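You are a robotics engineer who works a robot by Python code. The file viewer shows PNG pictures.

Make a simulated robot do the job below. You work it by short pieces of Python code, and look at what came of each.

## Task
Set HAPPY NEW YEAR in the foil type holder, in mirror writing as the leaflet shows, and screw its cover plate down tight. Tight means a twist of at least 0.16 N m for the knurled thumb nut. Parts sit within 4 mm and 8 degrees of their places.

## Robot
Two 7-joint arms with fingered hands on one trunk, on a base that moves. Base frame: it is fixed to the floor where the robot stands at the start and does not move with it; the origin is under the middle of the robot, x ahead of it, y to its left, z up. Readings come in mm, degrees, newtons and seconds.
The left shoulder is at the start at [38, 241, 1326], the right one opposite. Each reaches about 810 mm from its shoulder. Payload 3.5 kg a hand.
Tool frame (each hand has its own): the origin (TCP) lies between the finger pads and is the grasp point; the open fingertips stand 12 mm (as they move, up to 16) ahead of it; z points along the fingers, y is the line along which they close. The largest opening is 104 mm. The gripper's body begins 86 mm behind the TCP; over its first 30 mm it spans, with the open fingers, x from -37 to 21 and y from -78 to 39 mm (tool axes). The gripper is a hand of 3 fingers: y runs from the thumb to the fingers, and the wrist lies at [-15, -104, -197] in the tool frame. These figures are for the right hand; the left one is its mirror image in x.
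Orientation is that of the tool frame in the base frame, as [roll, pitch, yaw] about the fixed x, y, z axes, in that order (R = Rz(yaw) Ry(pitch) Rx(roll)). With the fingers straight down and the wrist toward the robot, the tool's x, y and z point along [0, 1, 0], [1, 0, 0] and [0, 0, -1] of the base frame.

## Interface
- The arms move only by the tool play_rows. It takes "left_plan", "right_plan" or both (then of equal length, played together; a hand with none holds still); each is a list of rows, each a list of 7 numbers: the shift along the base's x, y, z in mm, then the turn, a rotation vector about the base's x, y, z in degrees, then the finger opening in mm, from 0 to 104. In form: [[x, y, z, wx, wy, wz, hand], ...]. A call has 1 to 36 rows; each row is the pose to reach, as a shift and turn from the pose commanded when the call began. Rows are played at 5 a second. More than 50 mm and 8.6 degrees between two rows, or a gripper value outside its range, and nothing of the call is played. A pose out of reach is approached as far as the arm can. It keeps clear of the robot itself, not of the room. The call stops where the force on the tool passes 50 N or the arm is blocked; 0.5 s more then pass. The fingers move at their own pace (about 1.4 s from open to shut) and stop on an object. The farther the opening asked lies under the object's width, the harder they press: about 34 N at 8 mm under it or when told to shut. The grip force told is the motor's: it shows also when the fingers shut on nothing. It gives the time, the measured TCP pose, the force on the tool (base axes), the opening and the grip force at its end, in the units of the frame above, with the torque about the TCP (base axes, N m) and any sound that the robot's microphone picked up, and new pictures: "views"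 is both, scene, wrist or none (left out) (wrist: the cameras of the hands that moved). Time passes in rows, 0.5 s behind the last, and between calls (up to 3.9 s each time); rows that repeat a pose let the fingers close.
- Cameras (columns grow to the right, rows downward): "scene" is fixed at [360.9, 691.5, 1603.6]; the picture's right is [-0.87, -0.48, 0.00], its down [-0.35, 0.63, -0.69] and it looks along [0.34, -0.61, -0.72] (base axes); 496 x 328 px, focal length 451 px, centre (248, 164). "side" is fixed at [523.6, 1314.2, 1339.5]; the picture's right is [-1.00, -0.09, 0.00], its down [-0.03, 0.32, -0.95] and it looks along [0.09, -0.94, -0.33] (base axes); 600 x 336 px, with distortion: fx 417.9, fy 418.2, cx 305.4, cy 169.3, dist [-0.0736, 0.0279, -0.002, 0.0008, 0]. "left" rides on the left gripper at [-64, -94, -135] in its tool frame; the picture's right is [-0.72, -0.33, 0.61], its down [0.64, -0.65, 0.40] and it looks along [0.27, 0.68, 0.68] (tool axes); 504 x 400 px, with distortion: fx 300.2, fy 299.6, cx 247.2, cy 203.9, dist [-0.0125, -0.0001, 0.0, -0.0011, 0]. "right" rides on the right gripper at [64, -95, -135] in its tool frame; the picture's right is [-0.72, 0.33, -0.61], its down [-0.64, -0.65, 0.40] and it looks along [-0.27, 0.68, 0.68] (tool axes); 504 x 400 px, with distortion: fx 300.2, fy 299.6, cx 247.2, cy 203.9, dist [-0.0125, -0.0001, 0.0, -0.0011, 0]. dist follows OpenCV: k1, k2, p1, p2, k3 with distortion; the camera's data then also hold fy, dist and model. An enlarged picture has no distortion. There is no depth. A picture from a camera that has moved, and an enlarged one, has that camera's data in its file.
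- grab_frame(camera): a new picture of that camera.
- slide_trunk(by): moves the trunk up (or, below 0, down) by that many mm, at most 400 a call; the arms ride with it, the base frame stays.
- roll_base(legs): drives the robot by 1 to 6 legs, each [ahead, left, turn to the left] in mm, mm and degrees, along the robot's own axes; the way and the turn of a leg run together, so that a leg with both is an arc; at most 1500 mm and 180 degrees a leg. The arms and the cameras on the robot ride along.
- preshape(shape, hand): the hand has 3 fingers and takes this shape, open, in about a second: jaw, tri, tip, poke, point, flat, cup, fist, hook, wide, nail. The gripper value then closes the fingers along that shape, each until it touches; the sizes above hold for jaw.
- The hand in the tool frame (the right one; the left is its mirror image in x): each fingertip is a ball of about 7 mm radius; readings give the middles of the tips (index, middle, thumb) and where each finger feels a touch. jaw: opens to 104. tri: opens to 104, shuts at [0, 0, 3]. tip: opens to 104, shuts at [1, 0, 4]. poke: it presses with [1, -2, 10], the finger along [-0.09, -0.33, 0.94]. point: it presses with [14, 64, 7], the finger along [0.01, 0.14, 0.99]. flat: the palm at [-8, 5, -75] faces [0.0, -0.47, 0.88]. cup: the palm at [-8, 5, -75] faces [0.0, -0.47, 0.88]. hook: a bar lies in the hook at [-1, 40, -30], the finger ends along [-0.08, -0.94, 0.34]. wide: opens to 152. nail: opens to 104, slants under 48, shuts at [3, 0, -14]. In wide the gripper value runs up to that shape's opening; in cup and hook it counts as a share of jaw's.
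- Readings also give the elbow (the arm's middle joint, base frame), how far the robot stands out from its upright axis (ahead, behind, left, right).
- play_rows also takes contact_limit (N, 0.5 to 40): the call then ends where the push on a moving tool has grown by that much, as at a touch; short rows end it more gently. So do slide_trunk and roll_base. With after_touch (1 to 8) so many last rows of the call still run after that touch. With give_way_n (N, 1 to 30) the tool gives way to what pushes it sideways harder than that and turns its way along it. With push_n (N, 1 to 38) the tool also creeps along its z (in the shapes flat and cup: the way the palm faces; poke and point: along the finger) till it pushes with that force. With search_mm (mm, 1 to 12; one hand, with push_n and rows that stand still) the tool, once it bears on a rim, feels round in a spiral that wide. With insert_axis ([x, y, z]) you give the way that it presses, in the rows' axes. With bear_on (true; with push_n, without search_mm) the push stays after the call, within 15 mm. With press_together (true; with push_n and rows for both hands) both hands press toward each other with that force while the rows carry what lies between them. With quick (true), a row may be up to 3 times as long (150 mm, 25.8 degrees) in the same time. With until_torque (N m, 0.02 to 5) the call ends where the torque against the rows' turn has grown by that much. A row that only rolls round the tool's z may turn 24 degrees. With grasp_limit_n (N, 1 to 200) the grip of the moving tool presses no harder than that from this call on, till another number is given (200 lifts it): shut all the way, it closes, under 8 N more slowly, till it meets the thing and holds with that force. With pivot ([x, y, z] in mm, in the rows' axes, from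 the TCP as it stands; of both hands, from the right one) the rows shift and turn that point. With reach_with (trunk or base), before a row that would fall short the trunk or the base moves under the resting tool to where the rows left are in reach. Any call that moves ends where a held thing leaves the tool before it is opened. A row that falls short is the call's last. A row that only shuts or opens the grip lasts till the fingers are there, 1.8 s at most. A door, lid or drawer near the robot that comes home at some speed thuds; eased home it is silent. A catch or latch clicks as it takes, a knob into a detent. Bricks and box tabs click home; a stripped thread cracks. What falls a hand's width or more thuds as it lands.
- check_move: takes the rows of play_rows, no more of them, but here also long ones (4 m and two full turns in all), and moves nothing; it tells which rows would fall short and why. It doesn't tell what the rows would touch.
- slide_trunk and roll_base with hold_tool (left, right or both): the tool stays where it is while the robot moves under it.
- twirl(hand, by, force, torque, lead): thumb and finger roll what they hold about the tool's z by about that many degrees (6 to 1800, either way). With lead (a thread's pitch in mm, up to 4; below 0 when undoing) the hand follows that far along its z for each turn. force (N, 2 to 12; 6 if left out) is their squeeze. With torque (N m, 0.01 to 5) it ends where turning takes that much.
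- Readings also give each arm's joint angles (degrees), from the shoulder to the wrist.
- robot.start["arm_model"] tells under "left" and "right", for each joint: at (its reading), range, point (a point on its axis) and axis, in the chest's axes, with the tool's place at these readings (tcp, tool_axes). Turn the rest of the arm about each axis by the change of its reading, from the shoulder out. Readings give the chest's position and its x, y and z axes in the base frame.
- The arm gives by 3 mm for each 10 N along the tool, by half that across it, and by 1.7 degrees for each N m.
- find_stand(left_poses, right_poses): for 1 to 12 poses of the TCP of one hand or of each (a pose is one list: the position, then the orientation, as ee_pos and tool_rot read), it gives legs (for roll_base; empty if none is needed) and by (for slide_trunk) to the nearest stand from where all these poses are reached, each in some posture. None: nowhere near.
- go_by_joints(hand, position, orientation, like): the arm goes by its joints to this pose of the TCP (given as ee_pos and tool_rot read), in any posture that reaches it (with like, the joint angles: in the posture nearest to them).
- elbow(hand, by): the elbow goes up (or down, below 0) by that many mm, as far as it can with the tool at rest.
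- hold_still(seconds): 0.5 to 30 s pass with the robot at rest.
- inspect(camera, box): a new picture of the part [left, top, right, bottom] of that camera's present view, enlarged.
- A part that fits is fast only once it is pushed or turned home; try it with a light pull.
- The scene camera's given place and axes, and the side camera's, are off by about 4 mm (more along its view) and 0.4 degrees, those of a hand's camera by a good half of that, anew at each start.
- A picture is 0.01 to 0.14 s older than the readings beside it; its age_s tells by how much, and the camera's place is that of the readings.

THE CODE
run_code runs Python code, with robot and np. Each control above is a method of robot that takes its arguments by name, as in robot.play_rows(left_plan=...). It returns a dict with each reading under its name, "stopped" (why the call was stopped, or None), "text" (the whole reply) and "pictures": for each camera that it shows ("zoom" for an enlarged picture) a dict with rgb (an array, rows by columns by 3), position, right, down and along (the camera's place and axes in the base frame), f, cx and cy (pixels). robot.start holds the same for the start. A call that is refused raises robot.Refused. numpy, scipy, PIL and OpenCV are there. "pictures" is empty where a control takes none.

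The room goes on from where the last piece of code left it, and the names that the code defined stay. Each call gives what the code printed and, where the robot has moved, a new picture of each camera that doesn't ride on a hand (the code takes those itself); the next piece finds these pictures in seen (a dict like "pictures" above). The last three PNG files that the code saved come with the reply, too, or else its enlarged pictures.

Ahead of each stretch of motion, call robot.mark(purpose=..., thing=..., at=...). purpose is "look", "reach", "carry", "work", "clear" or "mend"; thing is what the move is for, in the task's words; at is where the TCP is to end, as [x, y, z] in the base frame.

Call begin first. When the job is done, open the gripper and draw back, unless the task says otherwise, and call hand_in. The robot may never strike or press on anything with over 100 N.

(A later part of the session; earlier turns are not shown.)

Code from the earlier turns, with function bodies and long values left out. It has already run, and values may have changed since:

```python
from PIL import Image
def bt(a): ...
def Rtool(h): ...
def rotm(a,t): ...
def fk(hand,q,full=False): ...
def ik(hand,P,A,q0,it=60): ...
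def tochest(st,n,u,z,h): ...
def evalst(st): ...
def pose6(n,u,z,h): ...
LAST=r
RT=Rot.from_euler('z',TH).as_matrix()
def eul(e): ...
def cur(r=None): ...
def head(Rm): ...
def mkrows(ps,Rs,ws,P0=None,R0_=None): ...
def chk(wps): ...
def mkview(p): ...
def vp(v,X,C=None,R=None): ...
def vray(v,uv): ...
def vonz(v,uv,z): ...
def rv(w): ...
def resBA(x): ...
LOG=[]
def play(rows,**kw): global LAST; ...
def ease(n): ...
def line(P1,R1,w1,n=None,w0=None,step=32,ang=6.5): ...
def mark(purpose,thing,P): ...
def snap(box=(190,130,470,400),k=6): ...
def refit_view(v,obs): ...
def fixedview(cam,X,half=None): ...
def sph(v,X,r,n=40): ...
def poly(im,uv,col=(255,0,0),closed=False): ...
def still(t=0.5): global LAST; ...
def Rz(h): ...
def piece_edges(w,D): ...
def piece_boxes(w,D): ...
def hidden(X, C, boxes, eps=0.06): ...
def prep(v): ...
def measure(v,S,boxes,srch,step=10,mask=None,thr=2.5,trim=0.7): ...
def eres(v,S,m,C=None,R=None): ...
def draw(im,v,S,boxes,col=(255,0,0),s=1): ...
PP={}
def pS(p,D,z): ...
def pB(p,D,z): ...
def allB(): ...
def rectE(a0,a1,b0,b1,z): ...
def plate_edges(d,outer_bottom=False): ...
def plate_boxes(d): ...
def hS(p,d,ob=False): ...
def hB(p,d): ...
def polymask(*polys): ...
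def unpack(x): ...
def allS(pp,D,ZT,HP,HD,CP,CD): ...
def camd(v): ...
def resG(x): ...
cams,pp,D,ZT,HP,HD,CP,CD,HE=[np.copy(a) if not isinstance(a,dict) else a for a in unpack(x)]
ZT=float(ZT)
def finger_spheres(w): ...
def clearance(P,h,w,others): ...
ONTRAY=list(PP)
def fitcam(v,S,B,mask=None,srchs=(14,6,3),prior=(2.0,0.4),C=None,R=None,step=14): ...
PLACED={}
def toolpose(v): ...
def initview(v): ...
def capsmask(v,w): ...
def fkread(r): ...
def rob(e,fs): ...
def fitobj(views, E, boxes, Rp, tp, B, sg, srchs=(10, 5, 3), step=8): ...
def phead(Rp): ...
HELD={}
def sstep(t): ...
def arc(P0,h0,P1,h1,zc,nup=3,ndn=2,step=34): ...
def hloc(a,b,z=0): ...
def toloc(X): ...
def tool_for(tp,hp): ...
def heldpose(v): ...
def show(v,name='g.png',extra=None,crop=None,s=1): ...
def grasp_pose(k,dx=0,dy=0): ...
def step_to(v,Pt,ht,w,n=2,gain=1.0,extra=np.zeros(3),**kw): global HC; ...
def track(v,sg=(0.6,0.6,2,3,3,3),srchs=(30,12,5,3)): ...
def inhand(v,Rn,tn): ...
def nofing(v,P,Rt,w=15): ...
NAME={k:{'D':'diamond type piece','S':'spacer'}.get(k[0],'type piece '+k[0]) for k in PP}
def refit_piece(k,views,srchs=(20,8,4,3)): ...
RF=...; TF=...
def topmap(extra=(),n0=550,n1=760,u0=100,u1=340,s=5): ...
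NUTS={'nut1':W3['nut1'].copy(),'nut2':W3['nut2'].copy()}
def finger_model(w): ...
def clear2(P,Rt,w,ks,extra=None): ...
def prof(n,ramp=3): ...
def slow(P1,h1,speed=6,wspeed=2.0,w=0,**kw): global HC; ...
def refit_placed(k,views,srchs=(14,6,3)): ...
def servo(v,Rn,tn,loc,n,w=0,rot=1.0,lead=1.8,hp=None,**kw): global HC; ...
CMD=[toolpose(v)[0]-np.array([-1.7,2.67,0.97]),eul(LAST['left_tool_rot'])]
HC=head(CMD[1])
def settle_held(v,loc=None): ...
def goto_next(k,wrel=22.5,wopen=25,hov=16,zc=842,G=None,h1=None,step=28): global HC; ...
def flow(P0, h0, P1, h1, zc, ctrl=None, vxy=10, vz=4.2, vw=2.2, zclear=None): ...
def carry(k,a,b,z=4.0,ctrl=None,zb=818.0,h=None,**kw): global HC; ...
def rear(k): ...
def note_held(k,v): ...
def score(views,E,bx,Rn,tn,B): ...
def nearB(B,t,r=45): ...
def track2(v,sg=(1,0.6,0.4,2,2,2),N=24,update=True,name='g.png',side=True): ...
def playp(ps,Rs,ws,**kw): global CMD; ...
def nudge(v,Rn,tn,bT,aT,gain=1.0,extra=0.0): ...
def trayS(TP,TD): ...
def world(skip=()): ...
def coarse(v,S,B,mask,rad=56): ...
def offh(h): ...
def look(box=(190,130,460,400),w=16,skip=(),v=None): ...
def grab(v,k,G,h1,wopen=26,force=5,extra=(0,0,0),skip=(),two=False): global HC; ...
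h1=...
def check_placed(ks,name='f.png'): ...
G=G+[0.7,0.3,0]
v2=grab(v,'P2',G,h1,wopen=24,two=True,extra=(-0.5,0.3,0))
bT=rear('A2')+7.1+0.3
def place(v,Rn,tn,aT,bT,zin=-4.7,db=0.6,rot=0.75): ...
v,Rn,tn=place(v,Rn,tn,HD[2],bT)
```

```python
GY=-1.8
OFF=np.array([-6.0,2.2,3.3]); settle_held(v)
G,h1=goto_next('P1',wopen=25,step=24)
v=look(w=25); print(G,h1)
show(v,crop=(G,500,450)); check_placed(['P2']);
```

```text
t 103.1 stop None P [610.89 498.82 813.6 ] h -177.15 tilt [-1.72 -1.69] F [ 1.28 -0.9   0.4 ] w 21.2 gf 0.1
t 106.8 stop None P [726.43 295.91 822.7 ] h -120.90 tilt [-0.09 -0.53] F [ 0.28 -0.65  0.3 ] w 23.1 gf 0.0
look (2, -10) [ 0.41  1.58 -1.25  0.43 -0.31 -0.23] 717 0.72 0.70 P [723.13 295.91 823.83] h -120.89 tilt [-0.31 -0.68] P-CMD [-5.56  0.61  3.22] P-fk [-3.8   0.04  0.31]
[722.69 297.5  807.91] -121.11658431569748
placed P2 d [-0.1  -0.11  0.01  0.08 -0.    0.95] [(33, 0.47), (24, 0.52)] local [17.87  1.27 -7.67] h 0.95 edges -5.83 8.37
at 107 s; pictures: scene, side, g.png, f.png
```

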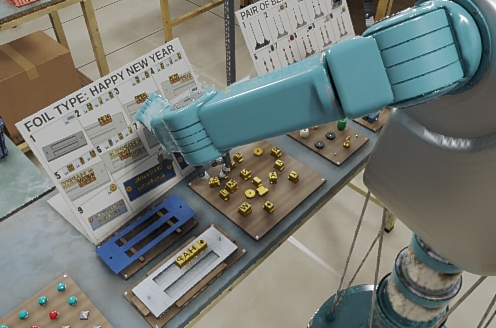

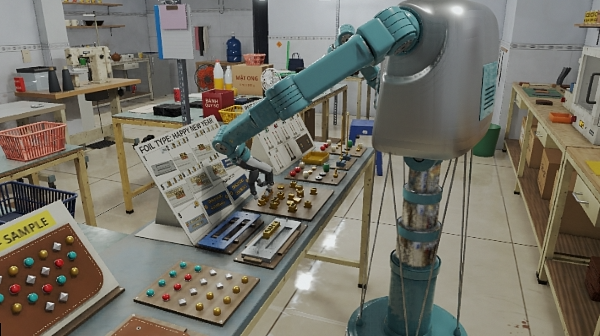

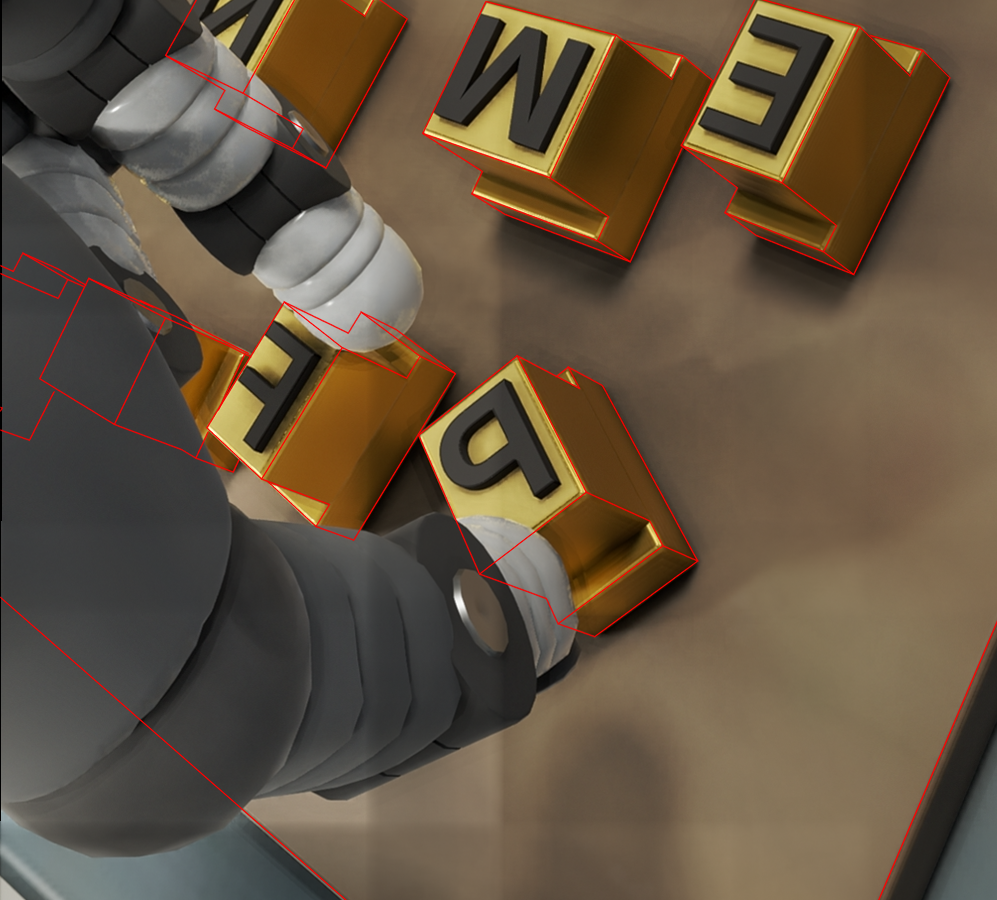

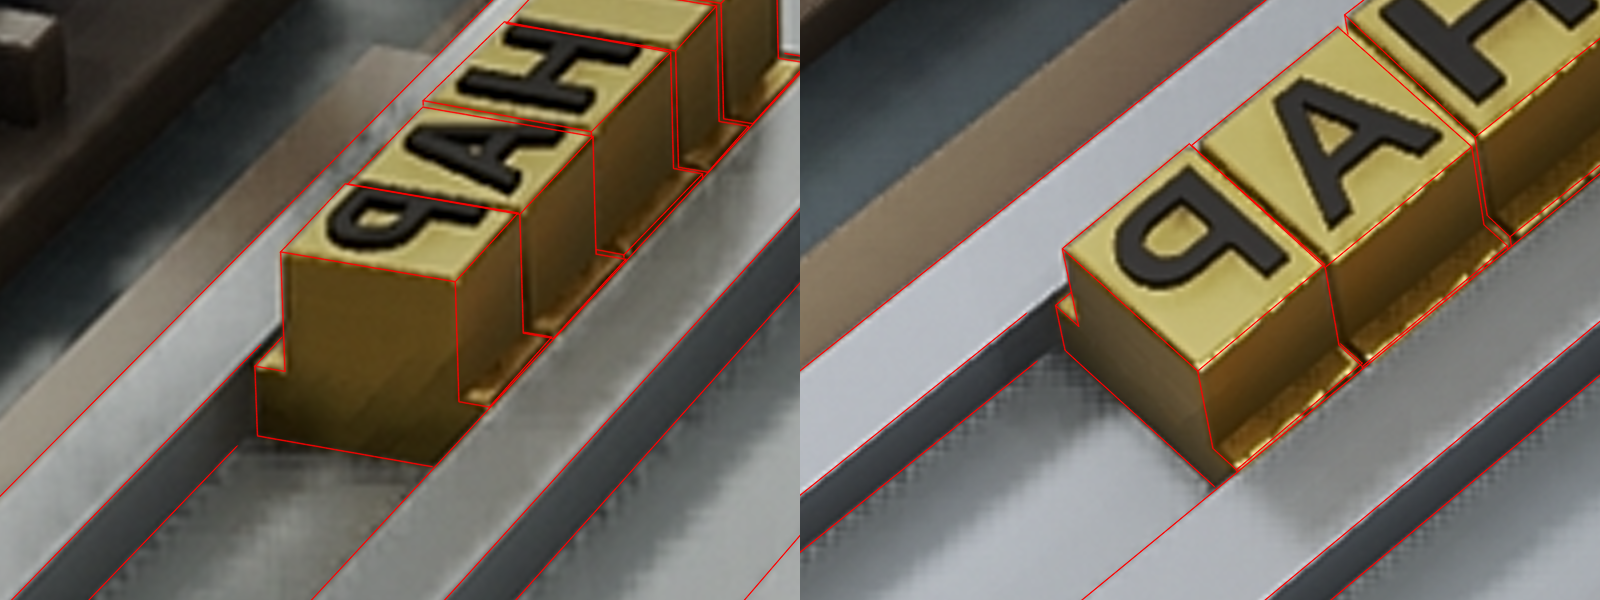

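```python
v=grab(v,'P1',G,h1,wopen=25)
ok=abs(HELD['t'][0])<2.3 and 16.5<HELD['t'][2]<19.2 and LAST.get('left_touch') is not None
if ok:
    OFF=np.array([-2.3,3.0,2.2]); bT=rear('P2')+7.1+0.3
    r=carry('P1',HD[2],bT+3,z=4.5,vxy=11,vw=2.6)
    v=look(); Rn,tn=track2(v); print(bT)
```

```text
t 109.0 stop None P [725.63 298.08 807.8 ] h -120.90 tilt [-0.03 -0.45] F [0.35 0.61 0.4 ] w 13.8 gf 5.1
[[-0.8, 12.6, 3.2], [8.3, -3.1, -53.5], [0.1, -16.6, 3.5]] [[-0.1, 8.4, 4.3], None, [-0.4, -9.7, 2.7]]
look (-2, -14) [-1.01  0.96 -2.26  0.51 -0.18 -0.42] 505 0.64 0.75 P [722.26 297.88 807.07] h -120.93 tilt [-0.17 -0.76] P-CMD [-5.98  1.    2.38] P-fk [-4.82 -0.64 -0.3 ]
held P1 moved [-0.01  1.02 -0.  ] [(83, 0.32)] score 129 in tool [-0.05 -2.79 17.53] rot [ 0.58 -0.32  0.42]
t 115.5 stop None P [675.1  398.24 833.2 ] h -65.20 tilt [-0.01 -0.22] F [ 0.11  0.34 -1.2 ] w 14.7 gf 5.1
30 [[-0.8, 12.6, 3.2], [9.3, -3.4, -56.0], [0.1, -16.6, 3.5]] [[-2.0, 7.8, 4.6], None, [0.1, -9.9, 3.4]]
t 121.9 stop None P [613.09 515.89 822.  ] h 0.60 tilt [-0.   0.2] F [-0.08  0.29 -0.1 ] w 13.5 gf 4.8
30 [[-0.3, 12.8, 4.0], [8.7, -2.7, -56.7], [0.1, -16.6, 3.5]] [[0.2, 7.7, 4.6], None, [0.0, -9.6, 3.5]]
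look (12, -10) [-0.74 -0.95 -0.75 -0.33  0.25  0.11] 750 0.59 0.78 P [611.89 516.31 823.57] h 0.66 tilt [0.25 0.08] P-CMD [-2.69  2.8   2.61] P-fk [-1.58  1.06  0.37]
track [134. 128. 125. 123. 121.] [(141, 0.54), (37, 0.44)] in tool [-0.21 -2.85 17.98] [ 1.23 -1.21 -0.67] | local [17.59 18.43  4.45] h 0.97 tilt [0.96 1.15]
15.765751507749446
at 122 s; pictures: scene, side, f.png, g.png
```

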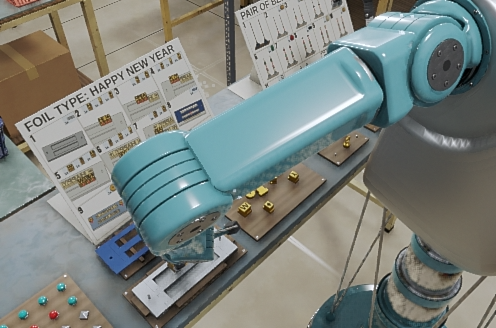

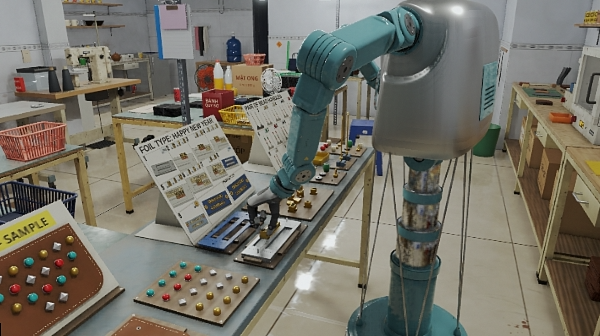

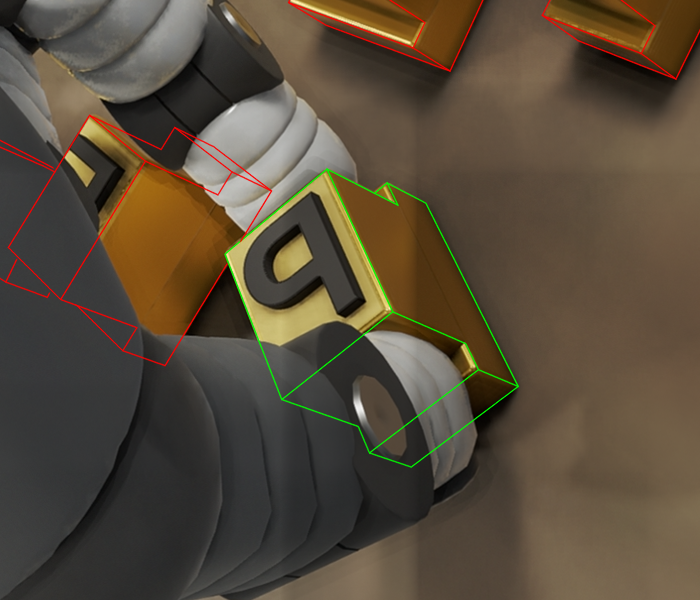

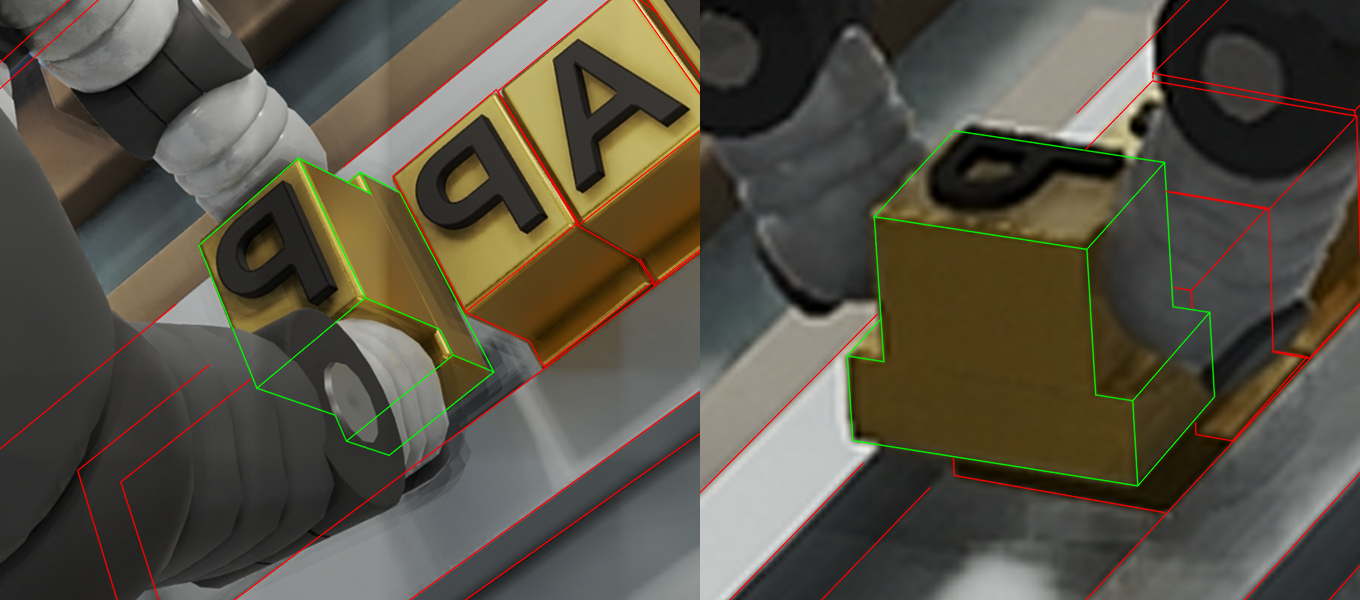

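```python
v,Rn,tn=place(v,Rn,tn,HD[2],bT)
```

```text
servo dP [ 0.16 -2.37 -2.92] drot [ 0.85 -0.73 -0.74]
t 122.8 stop None P [613.86 513.82 819.4 ] h 0.19 tilt [0.8 0.8] F [-0.61  0.35 -0.2 ] w 13.5 gf 4.8
look (6, -6) [-1.04 -0.81 -0.27 -0.21  0.27 -0.08] 733 0.58 0.76 P [612.01 513.34 821.18] h 0.11 tilt [1.   0.82] P-CMD [-2.72  2.2   3.13] P-fk [-1.78  0.94  0.56]
track [115. 115. 114. 113. 113.] [(99, 0.52), (36, 0.32)] in tool [ 0.18 -2.77 17.92] [ 0.83 -0.07 -0.2 ] | local [18.02 16.11  2.08] h -0.03 tilt [-0.17 -0.74]
servo dP [-0.06 -0.45 -6.78] drot [-0.  0.  0.]
t 123.9 stop None P [612.54 512.95 813.  ] h 0.19 tilt [0.8 0.9] F [-0.48  1.01 -0.4 ] w 13.4 gf 4.7
look (14, -4) [-0.56 -0.57 -0.87 -0.17  0.28 -0.09] 721 0.62 0.76 P [611.65 513.05 814.51] h 0.12 tilt [1.02 0.77] P-CMD [-3.03  2.37  3.24] P-fk [-0.96  1.48  0.7 ]
track [94. 92. 92. 89. 88.] [(67, 0.32), (32, 0.3)] in tool [ 0.76 -2.82 17.95] [ 1.58  1.27 -0.54] | local [17.61 16.4  -4.61] h 0.35 tilt [ 0.58 -2.02]
target 17.965372915565357 15.765751507749446
at 124 s; pictures: scene, side, g.png
```

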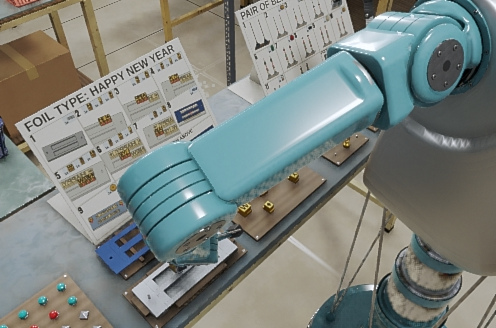

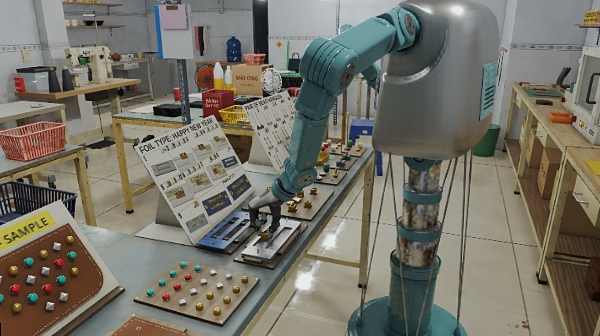

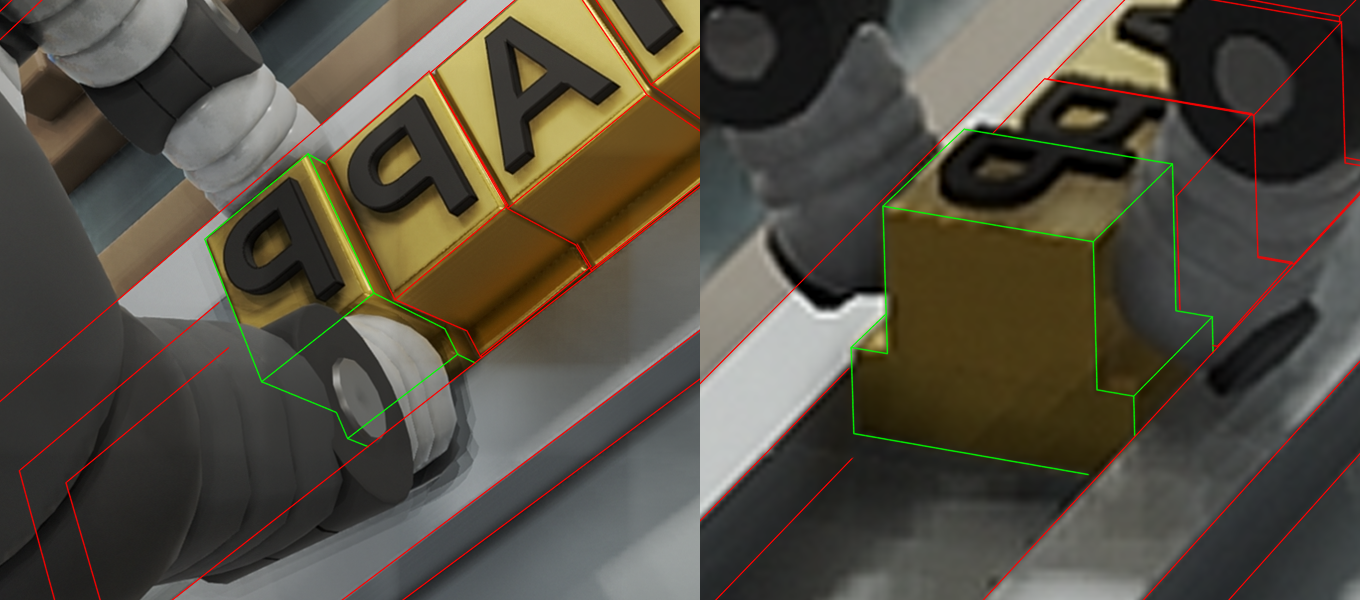

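```python
GY=-2.0
OFF=np.array([-6.4,2.8,3.9]); settle_held(v)
G,h1=grasp_pose('Y1'); print(G,h1)
P0,R0c=CMD
ps,hs,s=arc(P0+[0,0,4],HC,G+[0,0,16]-OFF,h1,842,nup=3,ndn=2,step=24); print(len(ps))
txt=robot.check_move(left_plan=mkrows(ps,[Rtool(h) for h in hs],[23]*len(ps),P0,R0c))['text']; print(txt)
if 'every row' in txt:
    G,h1=goto_next('Y1',wopen=26,step=24)
    v=look(w=26,skip=['Y1']); refit_piece('Y1',[(v,capsmask(v,26),1)],srchs=(10,5,3)); G,h1=grasp_pose('Y1'); print(G,h1)
    show(v,crop=(G,500,450)); check_placed(['P1'])
```

```text
[648.83 146.43 807.91] -172.86671575610526
30
every row is in reach
left fingertips at the last pose, as now bent (base frame): [[656.0, -29.0, 818.0], [671.0, -39.0, 879.0], [684.0, -33.0, 819.0]]
t 125.4 stop None P [612.38 512.38 813.2 ] h 0.09 tilt [0.8 0.8] F [-0.15  0.17 -0.8 ] w 21.6 gf 0.2
t 132.2 stop None P [652.93 145.38 821.2 ] h -173.20 tilt [-0.41  0.05] F [ 0.09  0.44 -0.8 ] w 23.6 gf 0.1
look (-2, 4) [ 2.43 -0.2  -0.84 -0.02 -0.75  0.12] 535 0.73 0.69 P [648.76 146.54 823.48] h -172.98 tilt [-0.76 -0.23] P-CMD [-6.47  2.91  3.47] P-fk [-5.03  1.74  0.79]
Y1 [-0.29 -0.08 -0.    0.02  0.01 -0.33] [(112, 0.4)] [650.52 146.6  186.81  15.6 ]
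[648.54 146.36 807.91] -173.19207527060644
placed P1 d [-0.17 -0.76  0.01  0.09 -0.01  0.1 ] [(34, 0.34), (26, 0.42)] local [17.79 15.65 -7.67] h 0.10 edges 8.55 22.75
at 132 s; pictures: scene, side, g.png, f.png
```

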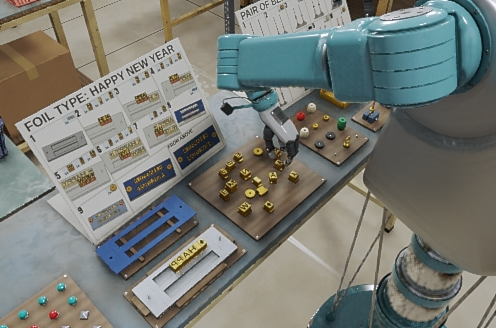

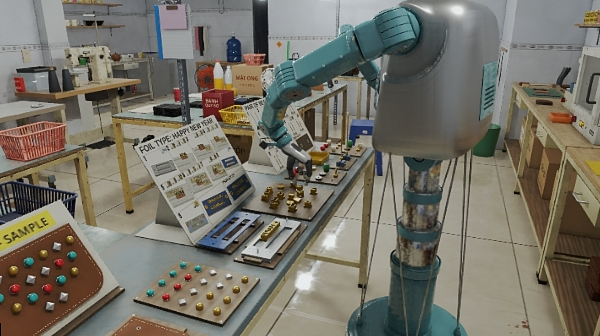

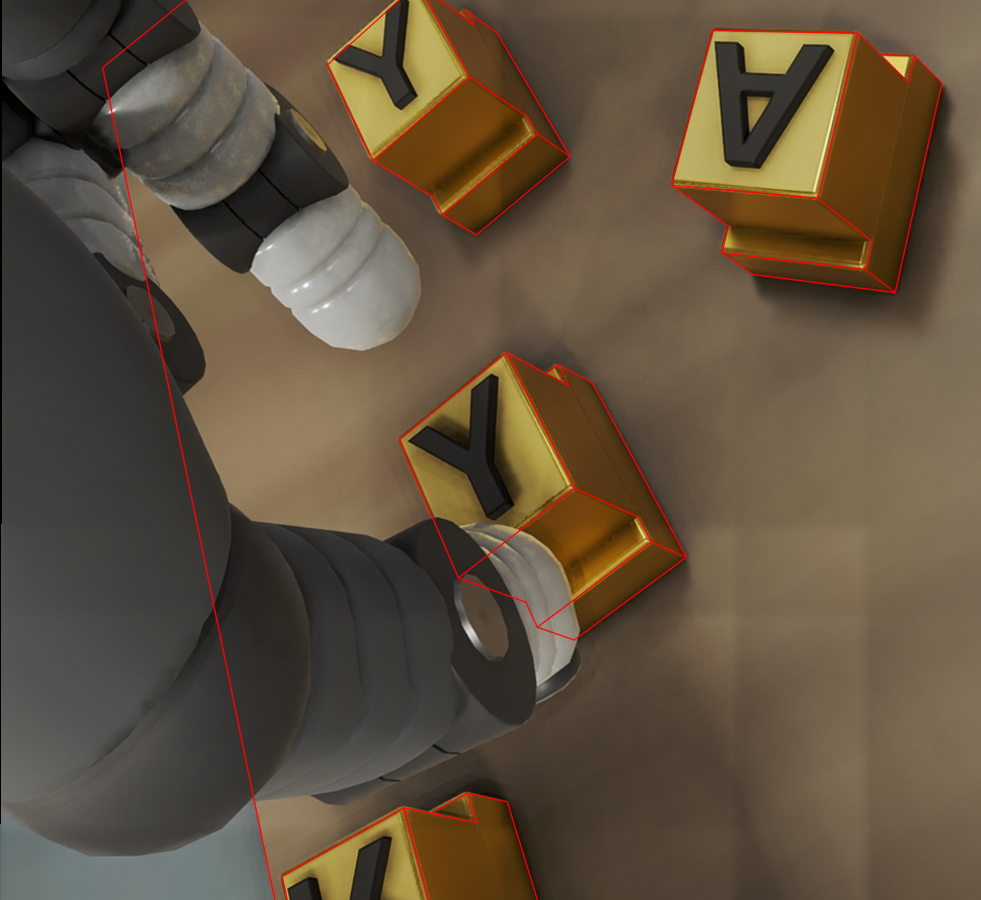

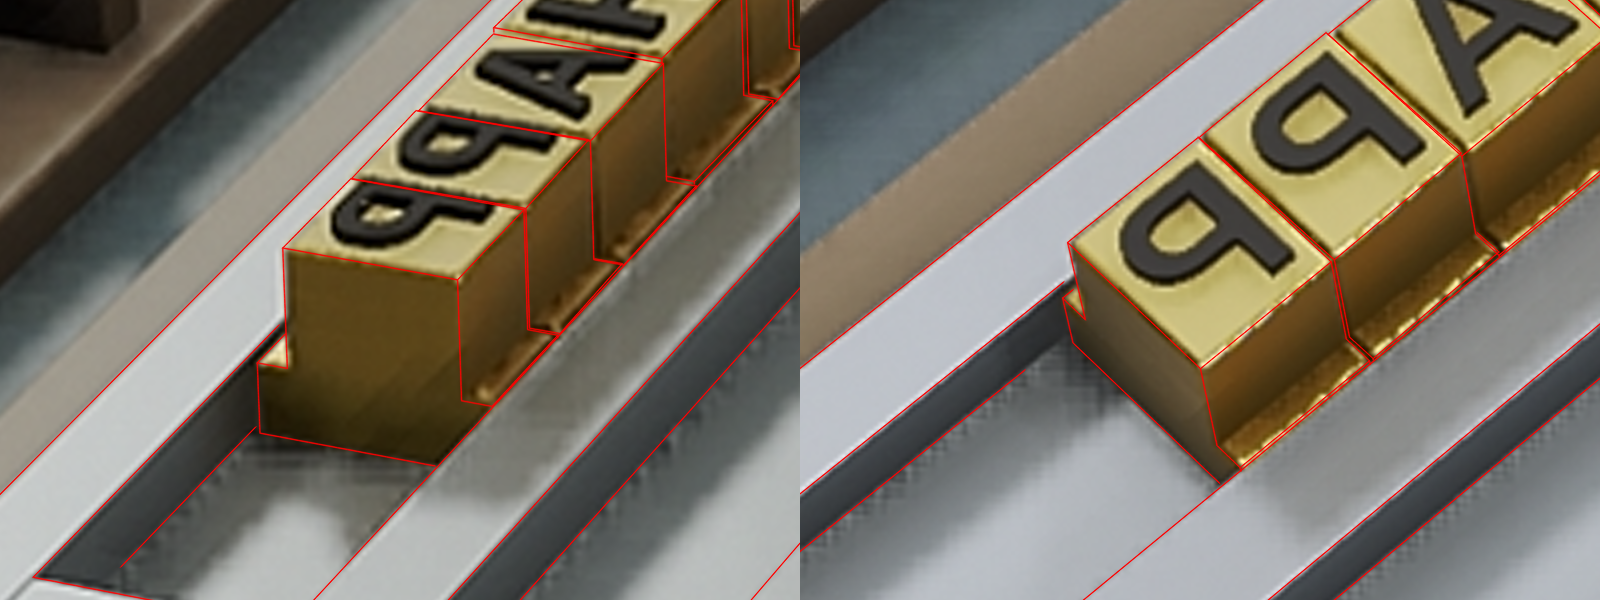

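```python
def held_ok(): return abs(HELD['t'][0])<2.3 and 16.5<HELD['t'][2]<19.2 and LAST.get('left_touch') is not None
v=grab(v,'Y1',G,h1,wopen=26)
if held_ok():
    OFF=np.array([-2.7,2.7,2.6]); bT=rear('P1')+7.8+0.4
    r=carry('Y1',HD[2],bT+3,z=4.5,ctrl=(600,280),vxy=11,vw=2.9)
    v=look(); Rn,tn=track2(v); print(bT)
```

```text
t 134.5 stop None P [653.8  146.75 806.3 ] h -173.00 tilt [-0.41  0.05] F [-0.23  0.46 -0.9 ] w 13.1 gf 4.9
[[-0.5, 13.4, 3.9], [9.4, -4.5, -52.1], [-0.5, -15.0, 2.4]] [[-0.7, 9.0, 3.7], None, [0.1, -10.3, 2.9]]
look (-2, -2) [ 1.2   0.3  -1.8   0.07 -0.67 -0.21] 536 0.70 0.70 P [648.68 146.53 806.74] h -172.87 tilt [-0.67 -0.32] P-CMD [-6.33  3.09  2.3 ] P-fk [-4.43  2.1   0.23]
held Y1 moved [ 0.14  0.01 -0.  ] [(96, 0.4)] score 106 in tool [ 0.1  -2.19 17.21] rot [ 1.19 -0.39  1.11]
t 139.9 stop None P [625.29 250.51 834.  ] h -124.50 tilt [ 0.03 -0.14] F [ 0.65 -0.86  0.4 ] w 13.2 gf 5.1
25 [[-0.5, 13.4, 3.9], [7.7, -3.3, -56.5], [-0.5, -15.0, 2.4]] [[0.4, 7.9, 4.4], None, [0.5, -10.3, 3.1]]
t 145.4 stop None P [611.09 396.6  833.4 ] h -58.20 tilt [-0.1  -0.41] F [-0.33 -0.3  -0.3 ] w 13.5 gf 4.5
25 [[-0.5, 13.4, 3.9], [7.1, -2.5, -56.8], [-0.7, -15.1, 3.5]] [[-1.0, 8.5, 3.7], None, [-1.2, -9.1, 2.6]]
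t 150.9 stop None P [612.26 531.52 822.6 ] h 1.50 tilt [ 0.2  -0.09] F [-0.29 -0.08 -1.2 ] w 13.5 gf 5.4
25 [[-0.5, 13.4, 3.9], [7.1, -2.5, -56.8], [0.0, -15.0, 2.8]] [[0.4, 8.3, 4.4], None, [-0.4, -9.9, 3.3]]
look (0, 0) [-0.81 -1.02 -1.72 -0.28  0.49 -0.16] 789 0.54 0.77 P [611.92 531.2  821.91] h 1.61 tilt [0.49 0.03] P-CMD [-2.36  2.34  1.66] P-fk [-1.55 -0.6   0.69]
track [146. 143. 142. 137. 135.] [(131, 0.59), (40, 0.31)] in tool [ 0.14 -2.63 16.92] [1.27 0.3  1.42] | local [18.   33.62  3.83] h -0.15 tilt [ 0.79 -0.31]
30.94943614142908
at 151 s; pictures: scene, side, f.png, g.png
```

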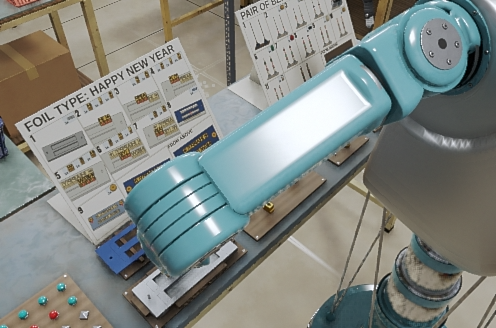

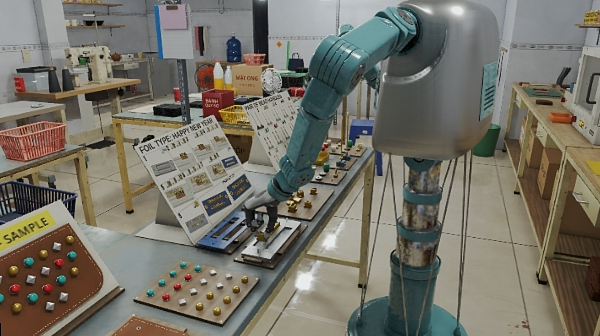

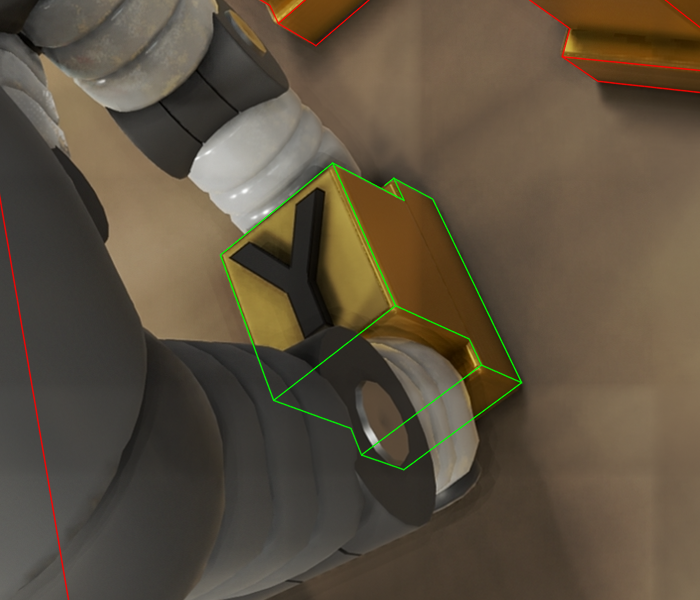

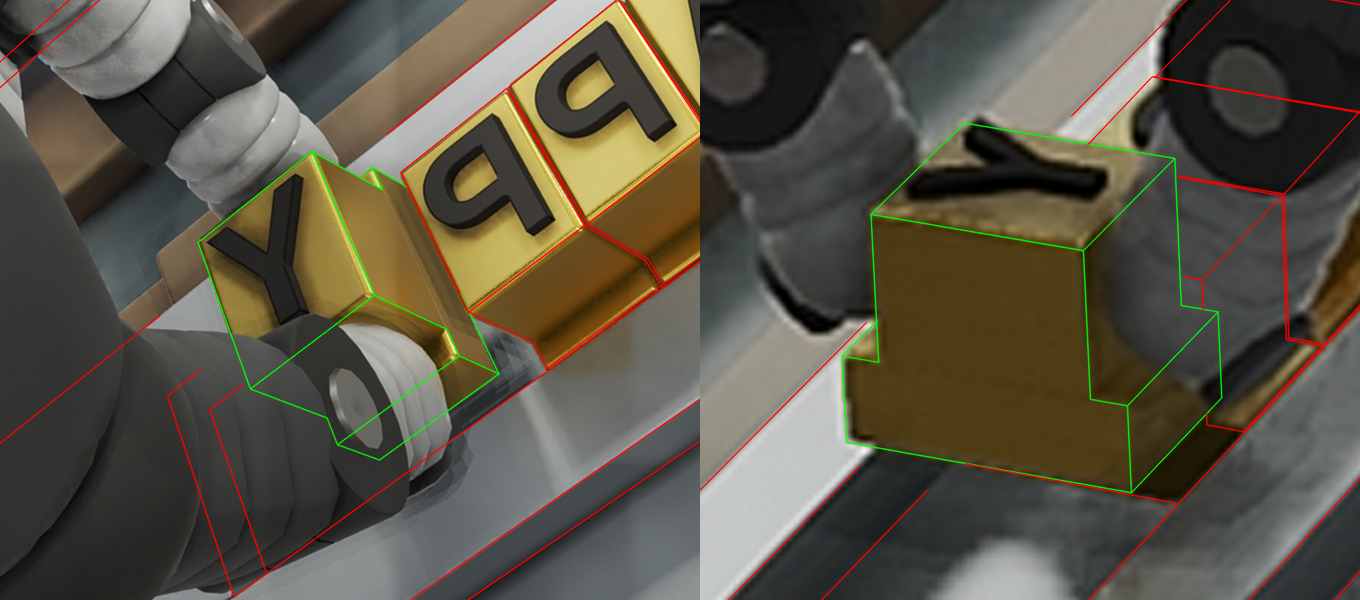

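```python
v,Rn,tn=place(v,Rn,tn,HD[2],bT,zin=-4.3)
# plan the mend: pinch the fallen spacer end to end and slide it clear
COM=TF+RF@np.array([0,0,9.7]); print(COM)
def clear3(P,Rt,w,ks):
    out=clear2(P,Rt,w,ks)
    for nm,c0 in NUTS.items():
        for j,(c,r_) in enumerate(finger_model(w)):
            q=P+Rt@c; d=float(np.hypot(max(np.linalg.norm(q[:2]-c0[:2])-12,0),max(q[2]-(ZT+8.5),0))-r_)
            if d<5 and d<out.get(nm,(99,))[0]: out[nm]=(round(d,1),j)
    return out
for h in (5,9,13,17):
    for du in (0.5,1.5,2.5):
        P=np.array([COM[0],COM[1]+du,ZT+12.8])-Rtool(h)@[0,-1.3,0]; print(h,du,clear3(P,Rtool(h),26,ONTRAY))
```

```text
servo dP [-0.2  -2.   -2.31] drot [-0.23 -0.59  0.12]
t 151.6 stop None P [612.38 529.17 819.8 ] h 1.50 tilt [ 0.71 -0.38] F [ 0.26  0.18 -1.1 ] w 13.2 gf 4.9
look (10, 2) [-0.29 -0.58 -0.82 -0.15  0.19 -0.05] 788 0.56 0.77 P [611.74 529.65 820.15] h 1.63 tilt [ 0.78 -0.33] P-CMD [-2.34  2.79  2.21] P-fk [-0.51 -0.25  1.55]
track [132. 131. 129. 128. 127.] [(124, 0.49), (36, 0.3)] in tool [-0.48 -2.8  16.61] [ 0.97  0.3  -0.43] | local [17.74 31.34  2.37] h 1.71 tilt [0.2  0.06]
servo dP [ 0.23 -0.51 -6.67] drot [ 0. -0. -0.]
t 152.7 stop None P [614.06 529.11 813.2 ] h 1.50 tilt [ 0.61 -0.28] F [-1.71  0.57  0.5 ] w 13.2 gf 4.6
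look (2, -4) [-0.71 -0.58 -0.47 -0.19  0.24 -0.01] 753 0.59 0.75 P [612.45 529.28 813.47] h 1.58 tilt [ 0.83 -0.29] P-CMD [-1.87  2.93  2.21] P-fk [-1.29 -0.32  1.16]
track [102.  92.  91.  90.  90.] [(92, 0.48), (33, 0.33)] in tool [-0.13 -3.84 16.6 ] [5.47 0.08 1.07] | local [17.41 31.31 -4.31] h 0.13 tilt [4.64 0.31]
target 17.965372915565357 30.94943614142908
[625.81 236.12 794.5 ]
5 0.5 {'S1': (-0.6, 0), 'fallen': (2.7, 3)}
5 1.5 {'S1': (0.4, 0), 'fallen': (2.8, 3), 'nut1': (4.1, 0)}
5 2.5 {'S1': (1.4, 0), 'fallen': (2.9, 3), 'nut1': (3.1, 0)}
9 0.5 {'S1': (0.8, 0), 'fallen': (2.4, 3), 'nut1': (3.6, 0)}
9 1.5 {'S1': (1.8, 0), 'fallen': (2.5, 3), 'nut1': (2.7, 0)}
9 2.5 {'S1': (2.8, 0), 'fallen': (2.6, 3), 'nut1': (1.7, 0)}
13 0.5 {'S1': (2.2, 0), 'fallen': (2.0, 3), 'nut1': (2.2, 0)}
13 1.5 {'S1': (3.2, 0), 'fallen': (2.1, 3), 'nut1': (1.3, 0)}
13 2.5 {'S1': (4.2, 0), 'fallen': (2.2, 3), 'nut1': (0.3, 0)}
17 0.5 {'S1': (3.6, 0), 'fallen': (1.5, 3), 'nut1': (0.8, 0)}
17 1.5 {'S1': (4.6, 0), 'fallen': (1.6, 3), 'nut1': (-0.2, 0)}
17 2.5 {'fallen': (1.7, 3), 'nut1': (-1.1, 0)}
at 153 s; pictures: scene, side, g.png
```

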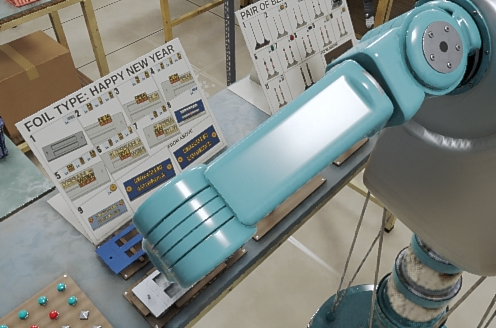

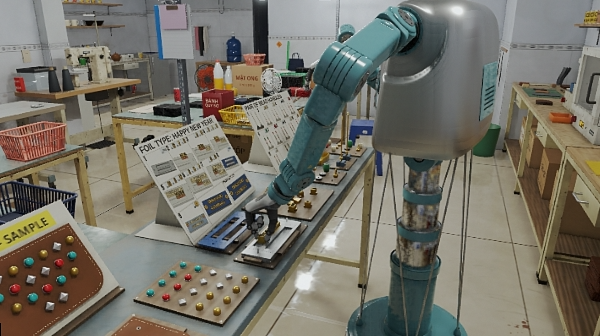

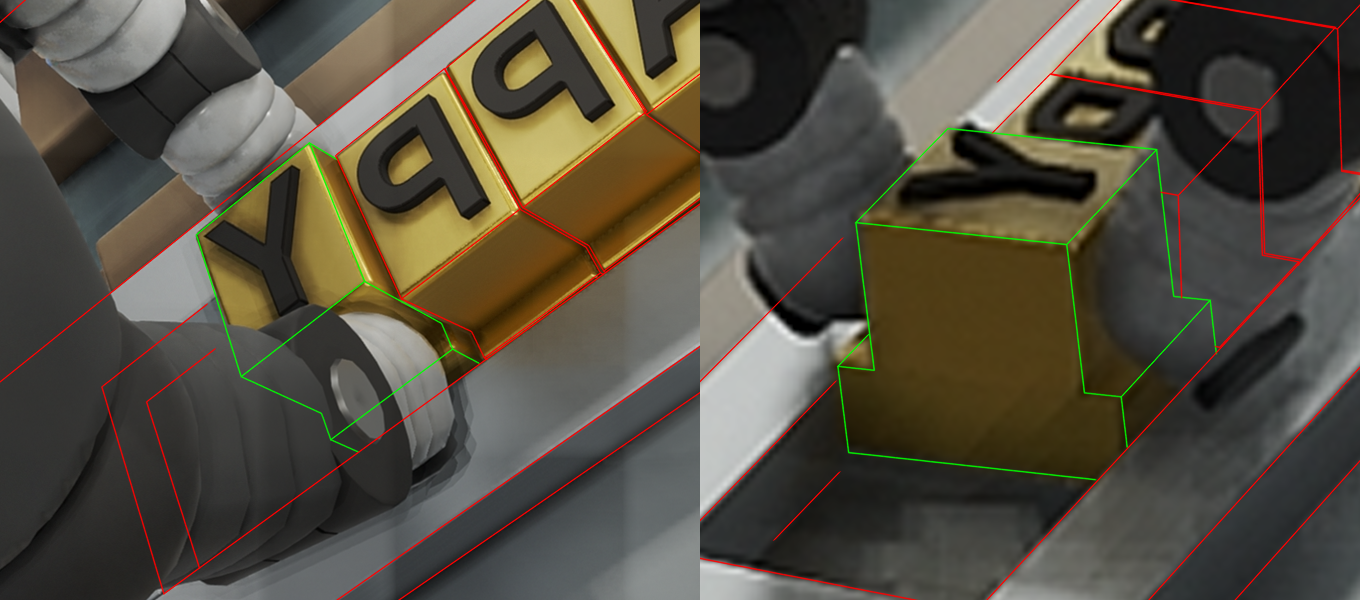

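```python
OFF=np.array([-2.8,2.6,2.2]); settle_held(v)
NAME['fallen']='fallen spacer'
h1=11.; G=np.array([COM[0],COM[1]+1.0,ZT+12.9])-Rtool(h1)@[0,-1.5,0]
_mark=mark
def mark(purpose,thing,P): _mark('mend' if (thing=='fallen spacer') else purpose,thing,P)
G,h1=goto_next('fallen',wopen=27,G=G,h1=h1,hov=21,step=26)
v=look(w=27); print(G,h1)
show(v,crop=(G,500,450)); check_placed(['Y1']);
```

```text
t 154.2 stop None P [614.18 529.04 813.3 ] h 1.50 tilt [ 0.61 -0.28] F [-0.31 -0.39  0.1 ] w 20.6 gf 0.0
t 157.5 stop None P [617.02 415.2  844.5 ] h 4.90 tilt [ 0.52 -0.16] F [ 0.   0.  -0.2] w 26.5 gf 0.0
look (44, 14) [-0.45  0.64 -0.39 -0.13 -0.22  0.71] 152 0.93 0.57 P [618.84 416.92 847.07] h 10.29 tilt [-0.22 -0.12] P-CMD [-11.25 182.11  25.86] P-fk [-0.01  3.3   3.79]
[627.29 237.41 802.41] 11.0
Traceback (most recent call last):
  File "code68", line 8, in <module>
    show(v,crop=(G,500,450)); check_placed(['Y1']);
    ~~~~^^^^^^^^^^^^^^^^^^^^
  File "code28", line 67, in show
    if name: Image.fromarray(im).save(name)
             ~~~~~~~~~~~~~~~~~~~~~~~~^^^^^^
ValueError: cannot write empty image
at 158 s; pictures: scene, side
```

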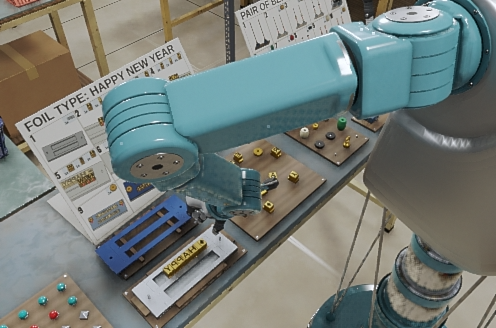

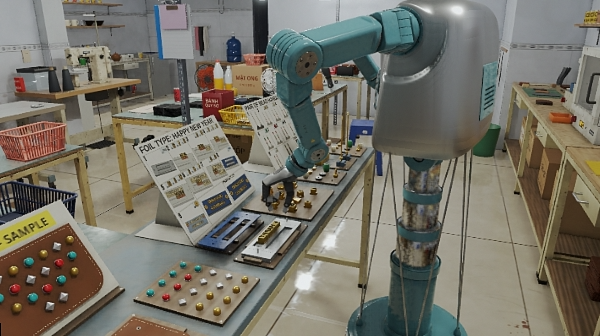

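```python
print(LAST['text'])
for l in LOG[-8:]: print(l['time'],l['left_joint angles'],l['left_elbow'])
```

```text
time: 157.5
left_ee_pos: [704.3, 238.9, 844.5]
left_tool_rot: [179.5, 0.2, 79.7]
left_contact_force: [0.0, 0.0, -0.2]
left_ft_torque: [0.0, 0.01, -0.01]
left_grip_width: 26.5
left_grasp_force: 0.0
left_shape: tip
left_fingertips: [[-0.2, 21.0, 3.2], [8.3, -4.2, -46.4], [-0.1, -20.9, 3.0]]
left_joint angles: [78.3, 73.5, -146.9, 118.5, 164.0, 54.2, -47.8]
left_elbow: [635.4, 417.9, 1278.3]
left hand out of reach, approached as far as the arm can: row 9 (row 9: joint 3, 5 at its end (1 is at the shoulder); short by 7.0 mm and 0.0 degrees)
right_ee_pos: [622.2, -280.3, 1105.2]
right_tool_rot: [180.0, 0.1, 60.5]
right_contact_force: [0.5, 1.2, 0.2]
right_ft_torque: [-0.03, 0.04, -0.01]
right_grip_width: 103.3
right_grasp_force: 0.0
right_shape: jaw
right_fingertips: [[5.7, 58.0, 2.7], [-10.6, 58.8, 3.7], [0.3, -58.8, 2.0]]
right_joint angles: [41.6, 7.9, -34.8, 117.8, 8.1, -114.4, 38.3]
right_elbow: [345.2, -327.7, 1103.8]
left joints allow a turn about the tool's z of: [40.0, 0.0]
trunk travel left (down, up): [-420.0, 334.0]
robot x, y, heading: [262.7, 26.3, -29.4]
stands out: [540.0, 240.0, 598.0, 333.0]
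chest position: [278.4, 16.3, 1325.1]
chest axes: [[0.8697, -0.4909, -0.0519], [0.4915, 0.8709, 0.0], [0.0452, -0.0255, 0.9987]]
134.5 [65.1, 14.1, -111.1, 46.6, 120.1, -75.4, -135.5] [663.9, 129.2, 1173.6]
139.9 [66.0, 52.3, -110.8, 86.9, 123.1, -44.0, -102.7] [677.8, 323.4, 1223.7]
145.4 [31.1, 81.8, -87.2, 101.4, 157.6, -5.9, -104.6] [587.0, 456.4, 1263.5]
150.9 [-44.4, 80.4, -16.1, 100.7, 151.5, 24.0, -58.6] [539.2, 485.0, 1265.6]
151.6 [-43.9, 79.3, -16.2, 100.3, 150.8, 23.5, -58.8] [534.5, 484.6, 1257.7]
152.7 [-40.5, 77.5, -18.5, 98.9, 151.7, 22.8, -61.3] [531.4, 486.5, 1251.7]
154.2 [-40.5, 77.5, -18.4, 98.9, 151.7, 22.8, -61.3] [531.4, 486.5, 1251.7]
157.5 [78.3, 73.5, -146.9, 118.5, 164.0, 54.2, -47.8] [635.4, 417.9, 1278.3]
at 158 s; pictures: none, as the robot has not moved
```

```python
for l in LOG[-24:-8]: print(l['time'],l['left_joint angles'],cur(l)[0].round(),round(head(cur(l)[1])))
def chestT(r=None):
    r=r or LAST; Rc=RT.T@np.array(r['chest axes']).T; return Rc,RT.T@np.array(r['chest position'])
def fkT(q):
    Rc,c=chestT(); p,a,pts,_=fk('left',q,True); return c+Rc@p,Rc@a,c+pts@Rc.T
def ikT(P,Rm,q0,it=40):
    Rc,c=chestT(); return ik('left',Rc.T@(P-c),Rc.T@Rm,q0,it)
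q0=np.array(LAST['left_joint angles'])
for lift in (0,60,100):
    Pn,Rc_=cur(); qa,e,m=ikT(Pn+[0,0,lift],Rc_,q0,12); print('start',lift,qa.round(),round(e,1))
    for tgt in ([627,237,900],[627,237,860]):
        qb,e,m=ikT(np.array(tgt,float),Rtool(11),[-20,20,-10,120,0,-65,40],12)
        path=[fkT(qa+(qb-qa)*s) for s in np.linspace(0,1,11)]
        print('  ',tgt,qb.round(),round(e,1)); print('     ',[tuple(int(x) for x in p[0]) for p in path])
P0=cur()[0]; R0c=cur()[1]
for d in ([0,0,60],[0,0,100],[0,15,80],[-30,0,80]):
    print(d,robot.check_move(left_plan=mkrows([P0+d],[R0c],[26],P0,R0c))['text'][:200])
```

```text
86.5 [58.9, 10.4, -84.0, 33.8, 93.9, -92.1, -144.6] [688. 159. 824.] -180
87.9 [58.6, 1.3, -85.8, 14.5, 94.8, -91.0, -154.9] [691. 157. 806.] -180
89.5 [58.6, 0.8, -85.6, 13.3, 94.5, -91.1, -155.6] [691. 159. 807.] -180
94.4 [53.5, 44.3, -86.1, 75.2, 95.8, -86.0, -136.8] [633. 302. 832.] -178
98.9 [46.6, 62.9, -85.8, 67.2, 98.1, -82.7, -163.0] [611. 503. 822.] -177
100.0 [46.4, 61.3, -85.5, 63.9, 99.5, -84.4, -166.1] [611. 500. 819.] -177
101.6 [45.9, 60.3, -85.4, 62.5, 99.4, -83.9, -166.5] [611. 499. 814.] -177
103.1 [45.9, 60.2, -85.4, 62.5, 99.4, -83.9, -166.6] [611. 499. 814.] -177
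106.8 [50.8, 42.0, -75.4, 50.7, 114.3, -70.6, -115.3] [726. 296. 823.] -121
109.0 [49.8, 39.2, -74.8, 45.0, 114.3, -70.9, -118.8] [726. 298. 808.] -121
115.5 [26.9, 74.2, -69.5, 87.3, 128.5, -24.1, -81.7] [675. 398. 833.] -65
121.9 [-17.5, 84.9, -47.2, 102.8, 149.0, 28.5, -51.7] [613. 516. 822.] 1
122.8 [-17.2, 83.9, -47.4, 102.9, 148.7, 29.8, -53.1] [614. 514. 819.] 0
123.9 [-17.0, 82.4, -47.4, 101.7, 148.3, 29.5, -53.6] [613. 513. 813.] 0
125.4 [-17.0, 82.5, -47.4, 101.8, 148.3, 29.5, -53.7] [612. 512. 813.] 0
132.2 [67.6, 16.3, -111.7, 51.8, 120.5, -75.2, -132.9] [653. 145. 821.] -173
start 0 [  73.   76. -140.  119.  164.   53.  -51.] 1.2
   [627, 237, 900] [-14.  12. -16. 129. -19. -82.  43.] 0.0
      [(617, 414, 844), (619, 265, 869), (573, 145, 911), (511, 68, 954), (460, 25, 984), (439, 0, 995), (455, -17, 992), (505, -16, 979), (571, 21, 958), (623, 108, 929), (626, 236, 899)]
   [627, 237, 860] [-16.  11. -15. 122. -21. -74.  45.] 0.0
      [(617, 414, 844), (625, 270, 866), (585, 151, 905), (528, 71, 944), (481, 24, 971), (460, -5, 982), (475, -23, 977), (521, -21, 960), (582, 17, 933), (628, 106, 895), (626, 236, 859)]
start 60 [  86.   89. -142.  131.  164.   52.  -69.] 37.9
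   [627, 237, 900] [-14.  12. -16. 129. -19. -82.  43.] 0.0
      [(638, 407, 920), (654, 281, 951), (613, 169, 982), (547, 95, 1006), (491, 51, 1018), (465, 23, 1018), (477, 2, 1010), (523, -2, 997), (585, 29, 975), (632, 111, 940), (626, 236, 899)]
   [627, 237, 860] [-16.  11. -15. 122. -21. -74.  45.] 0.0
      [(638, 407, 920), (659, 286, 949), (625, 177, 977), (566, 99, 998), (513, 50, 1008), (488, 18, 1007), (499, -4, 997), (541, -7, 980), (598, 25, 951), (638, 109, 907), (626, 236, 859)]
start 100 [  84.   98. -131.  139.  164.   54.  -82.] 77.1
   [627, 237, 900] [-14.  12. -16. 129. -19. -82.  43.] 0.0
      [(658, 406, 984), (678, 288, 1018), (639, 179, 1042), (574, 104, 1056), (517, 61, 1056), (490, 34, 1045), (500, 15, 1029), (542, 12, 1010), (598, 42, 984), (638, 120, 945), (626, 236, 899)]
   [627, 237, 860] [-16.  11. -15. 122. -21. -74.  45.] 0.0
      [(658, 406, 984), (682, 294, 1015), (651, 187, 1038), (593, 110, 1049), (541, 62, 1048), (515, 31, 1036), (523, 10, 1018), (561, 7, 994), (612, 39, 960), (645, 118, 912), (626, 236, 859)]
[0, 0, 60] left hand would fall short: row 1 (row 1: joint 3, 5 at its end (1 is at the shoulder); short by 50.0 mm and 0.0 degrees; another posture of the arm reaches the last pose; with reach_with the robot lo
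[0, 0, 100] left hand would fall short: row 1 (row 1: joint 3, 5 at its end (1 is at the shoulder); short by 90.0 mm and 0.0 degrees; another posture of the arm reaches the last pose; with reach_with the robot lo
[0, 15, 80] left hand would fall short: row 1 (row 1: joint 3, 5 at its end (1 is at the shoulder); short by 70.0 mm and 0.0 degrees; another posture of the arm reaches the last pose; with reach_with the robot lo
[-30, 0, 80] left hand would fall short: row 1 (row 1: joint 3, 5 at its end (1 is at the shoulder); short by 76.0 mm and 0.0 degrees; another posture of the arm reaches the last pose; with reach_with the robot lo
at 158 s; pictures: scene, side
```

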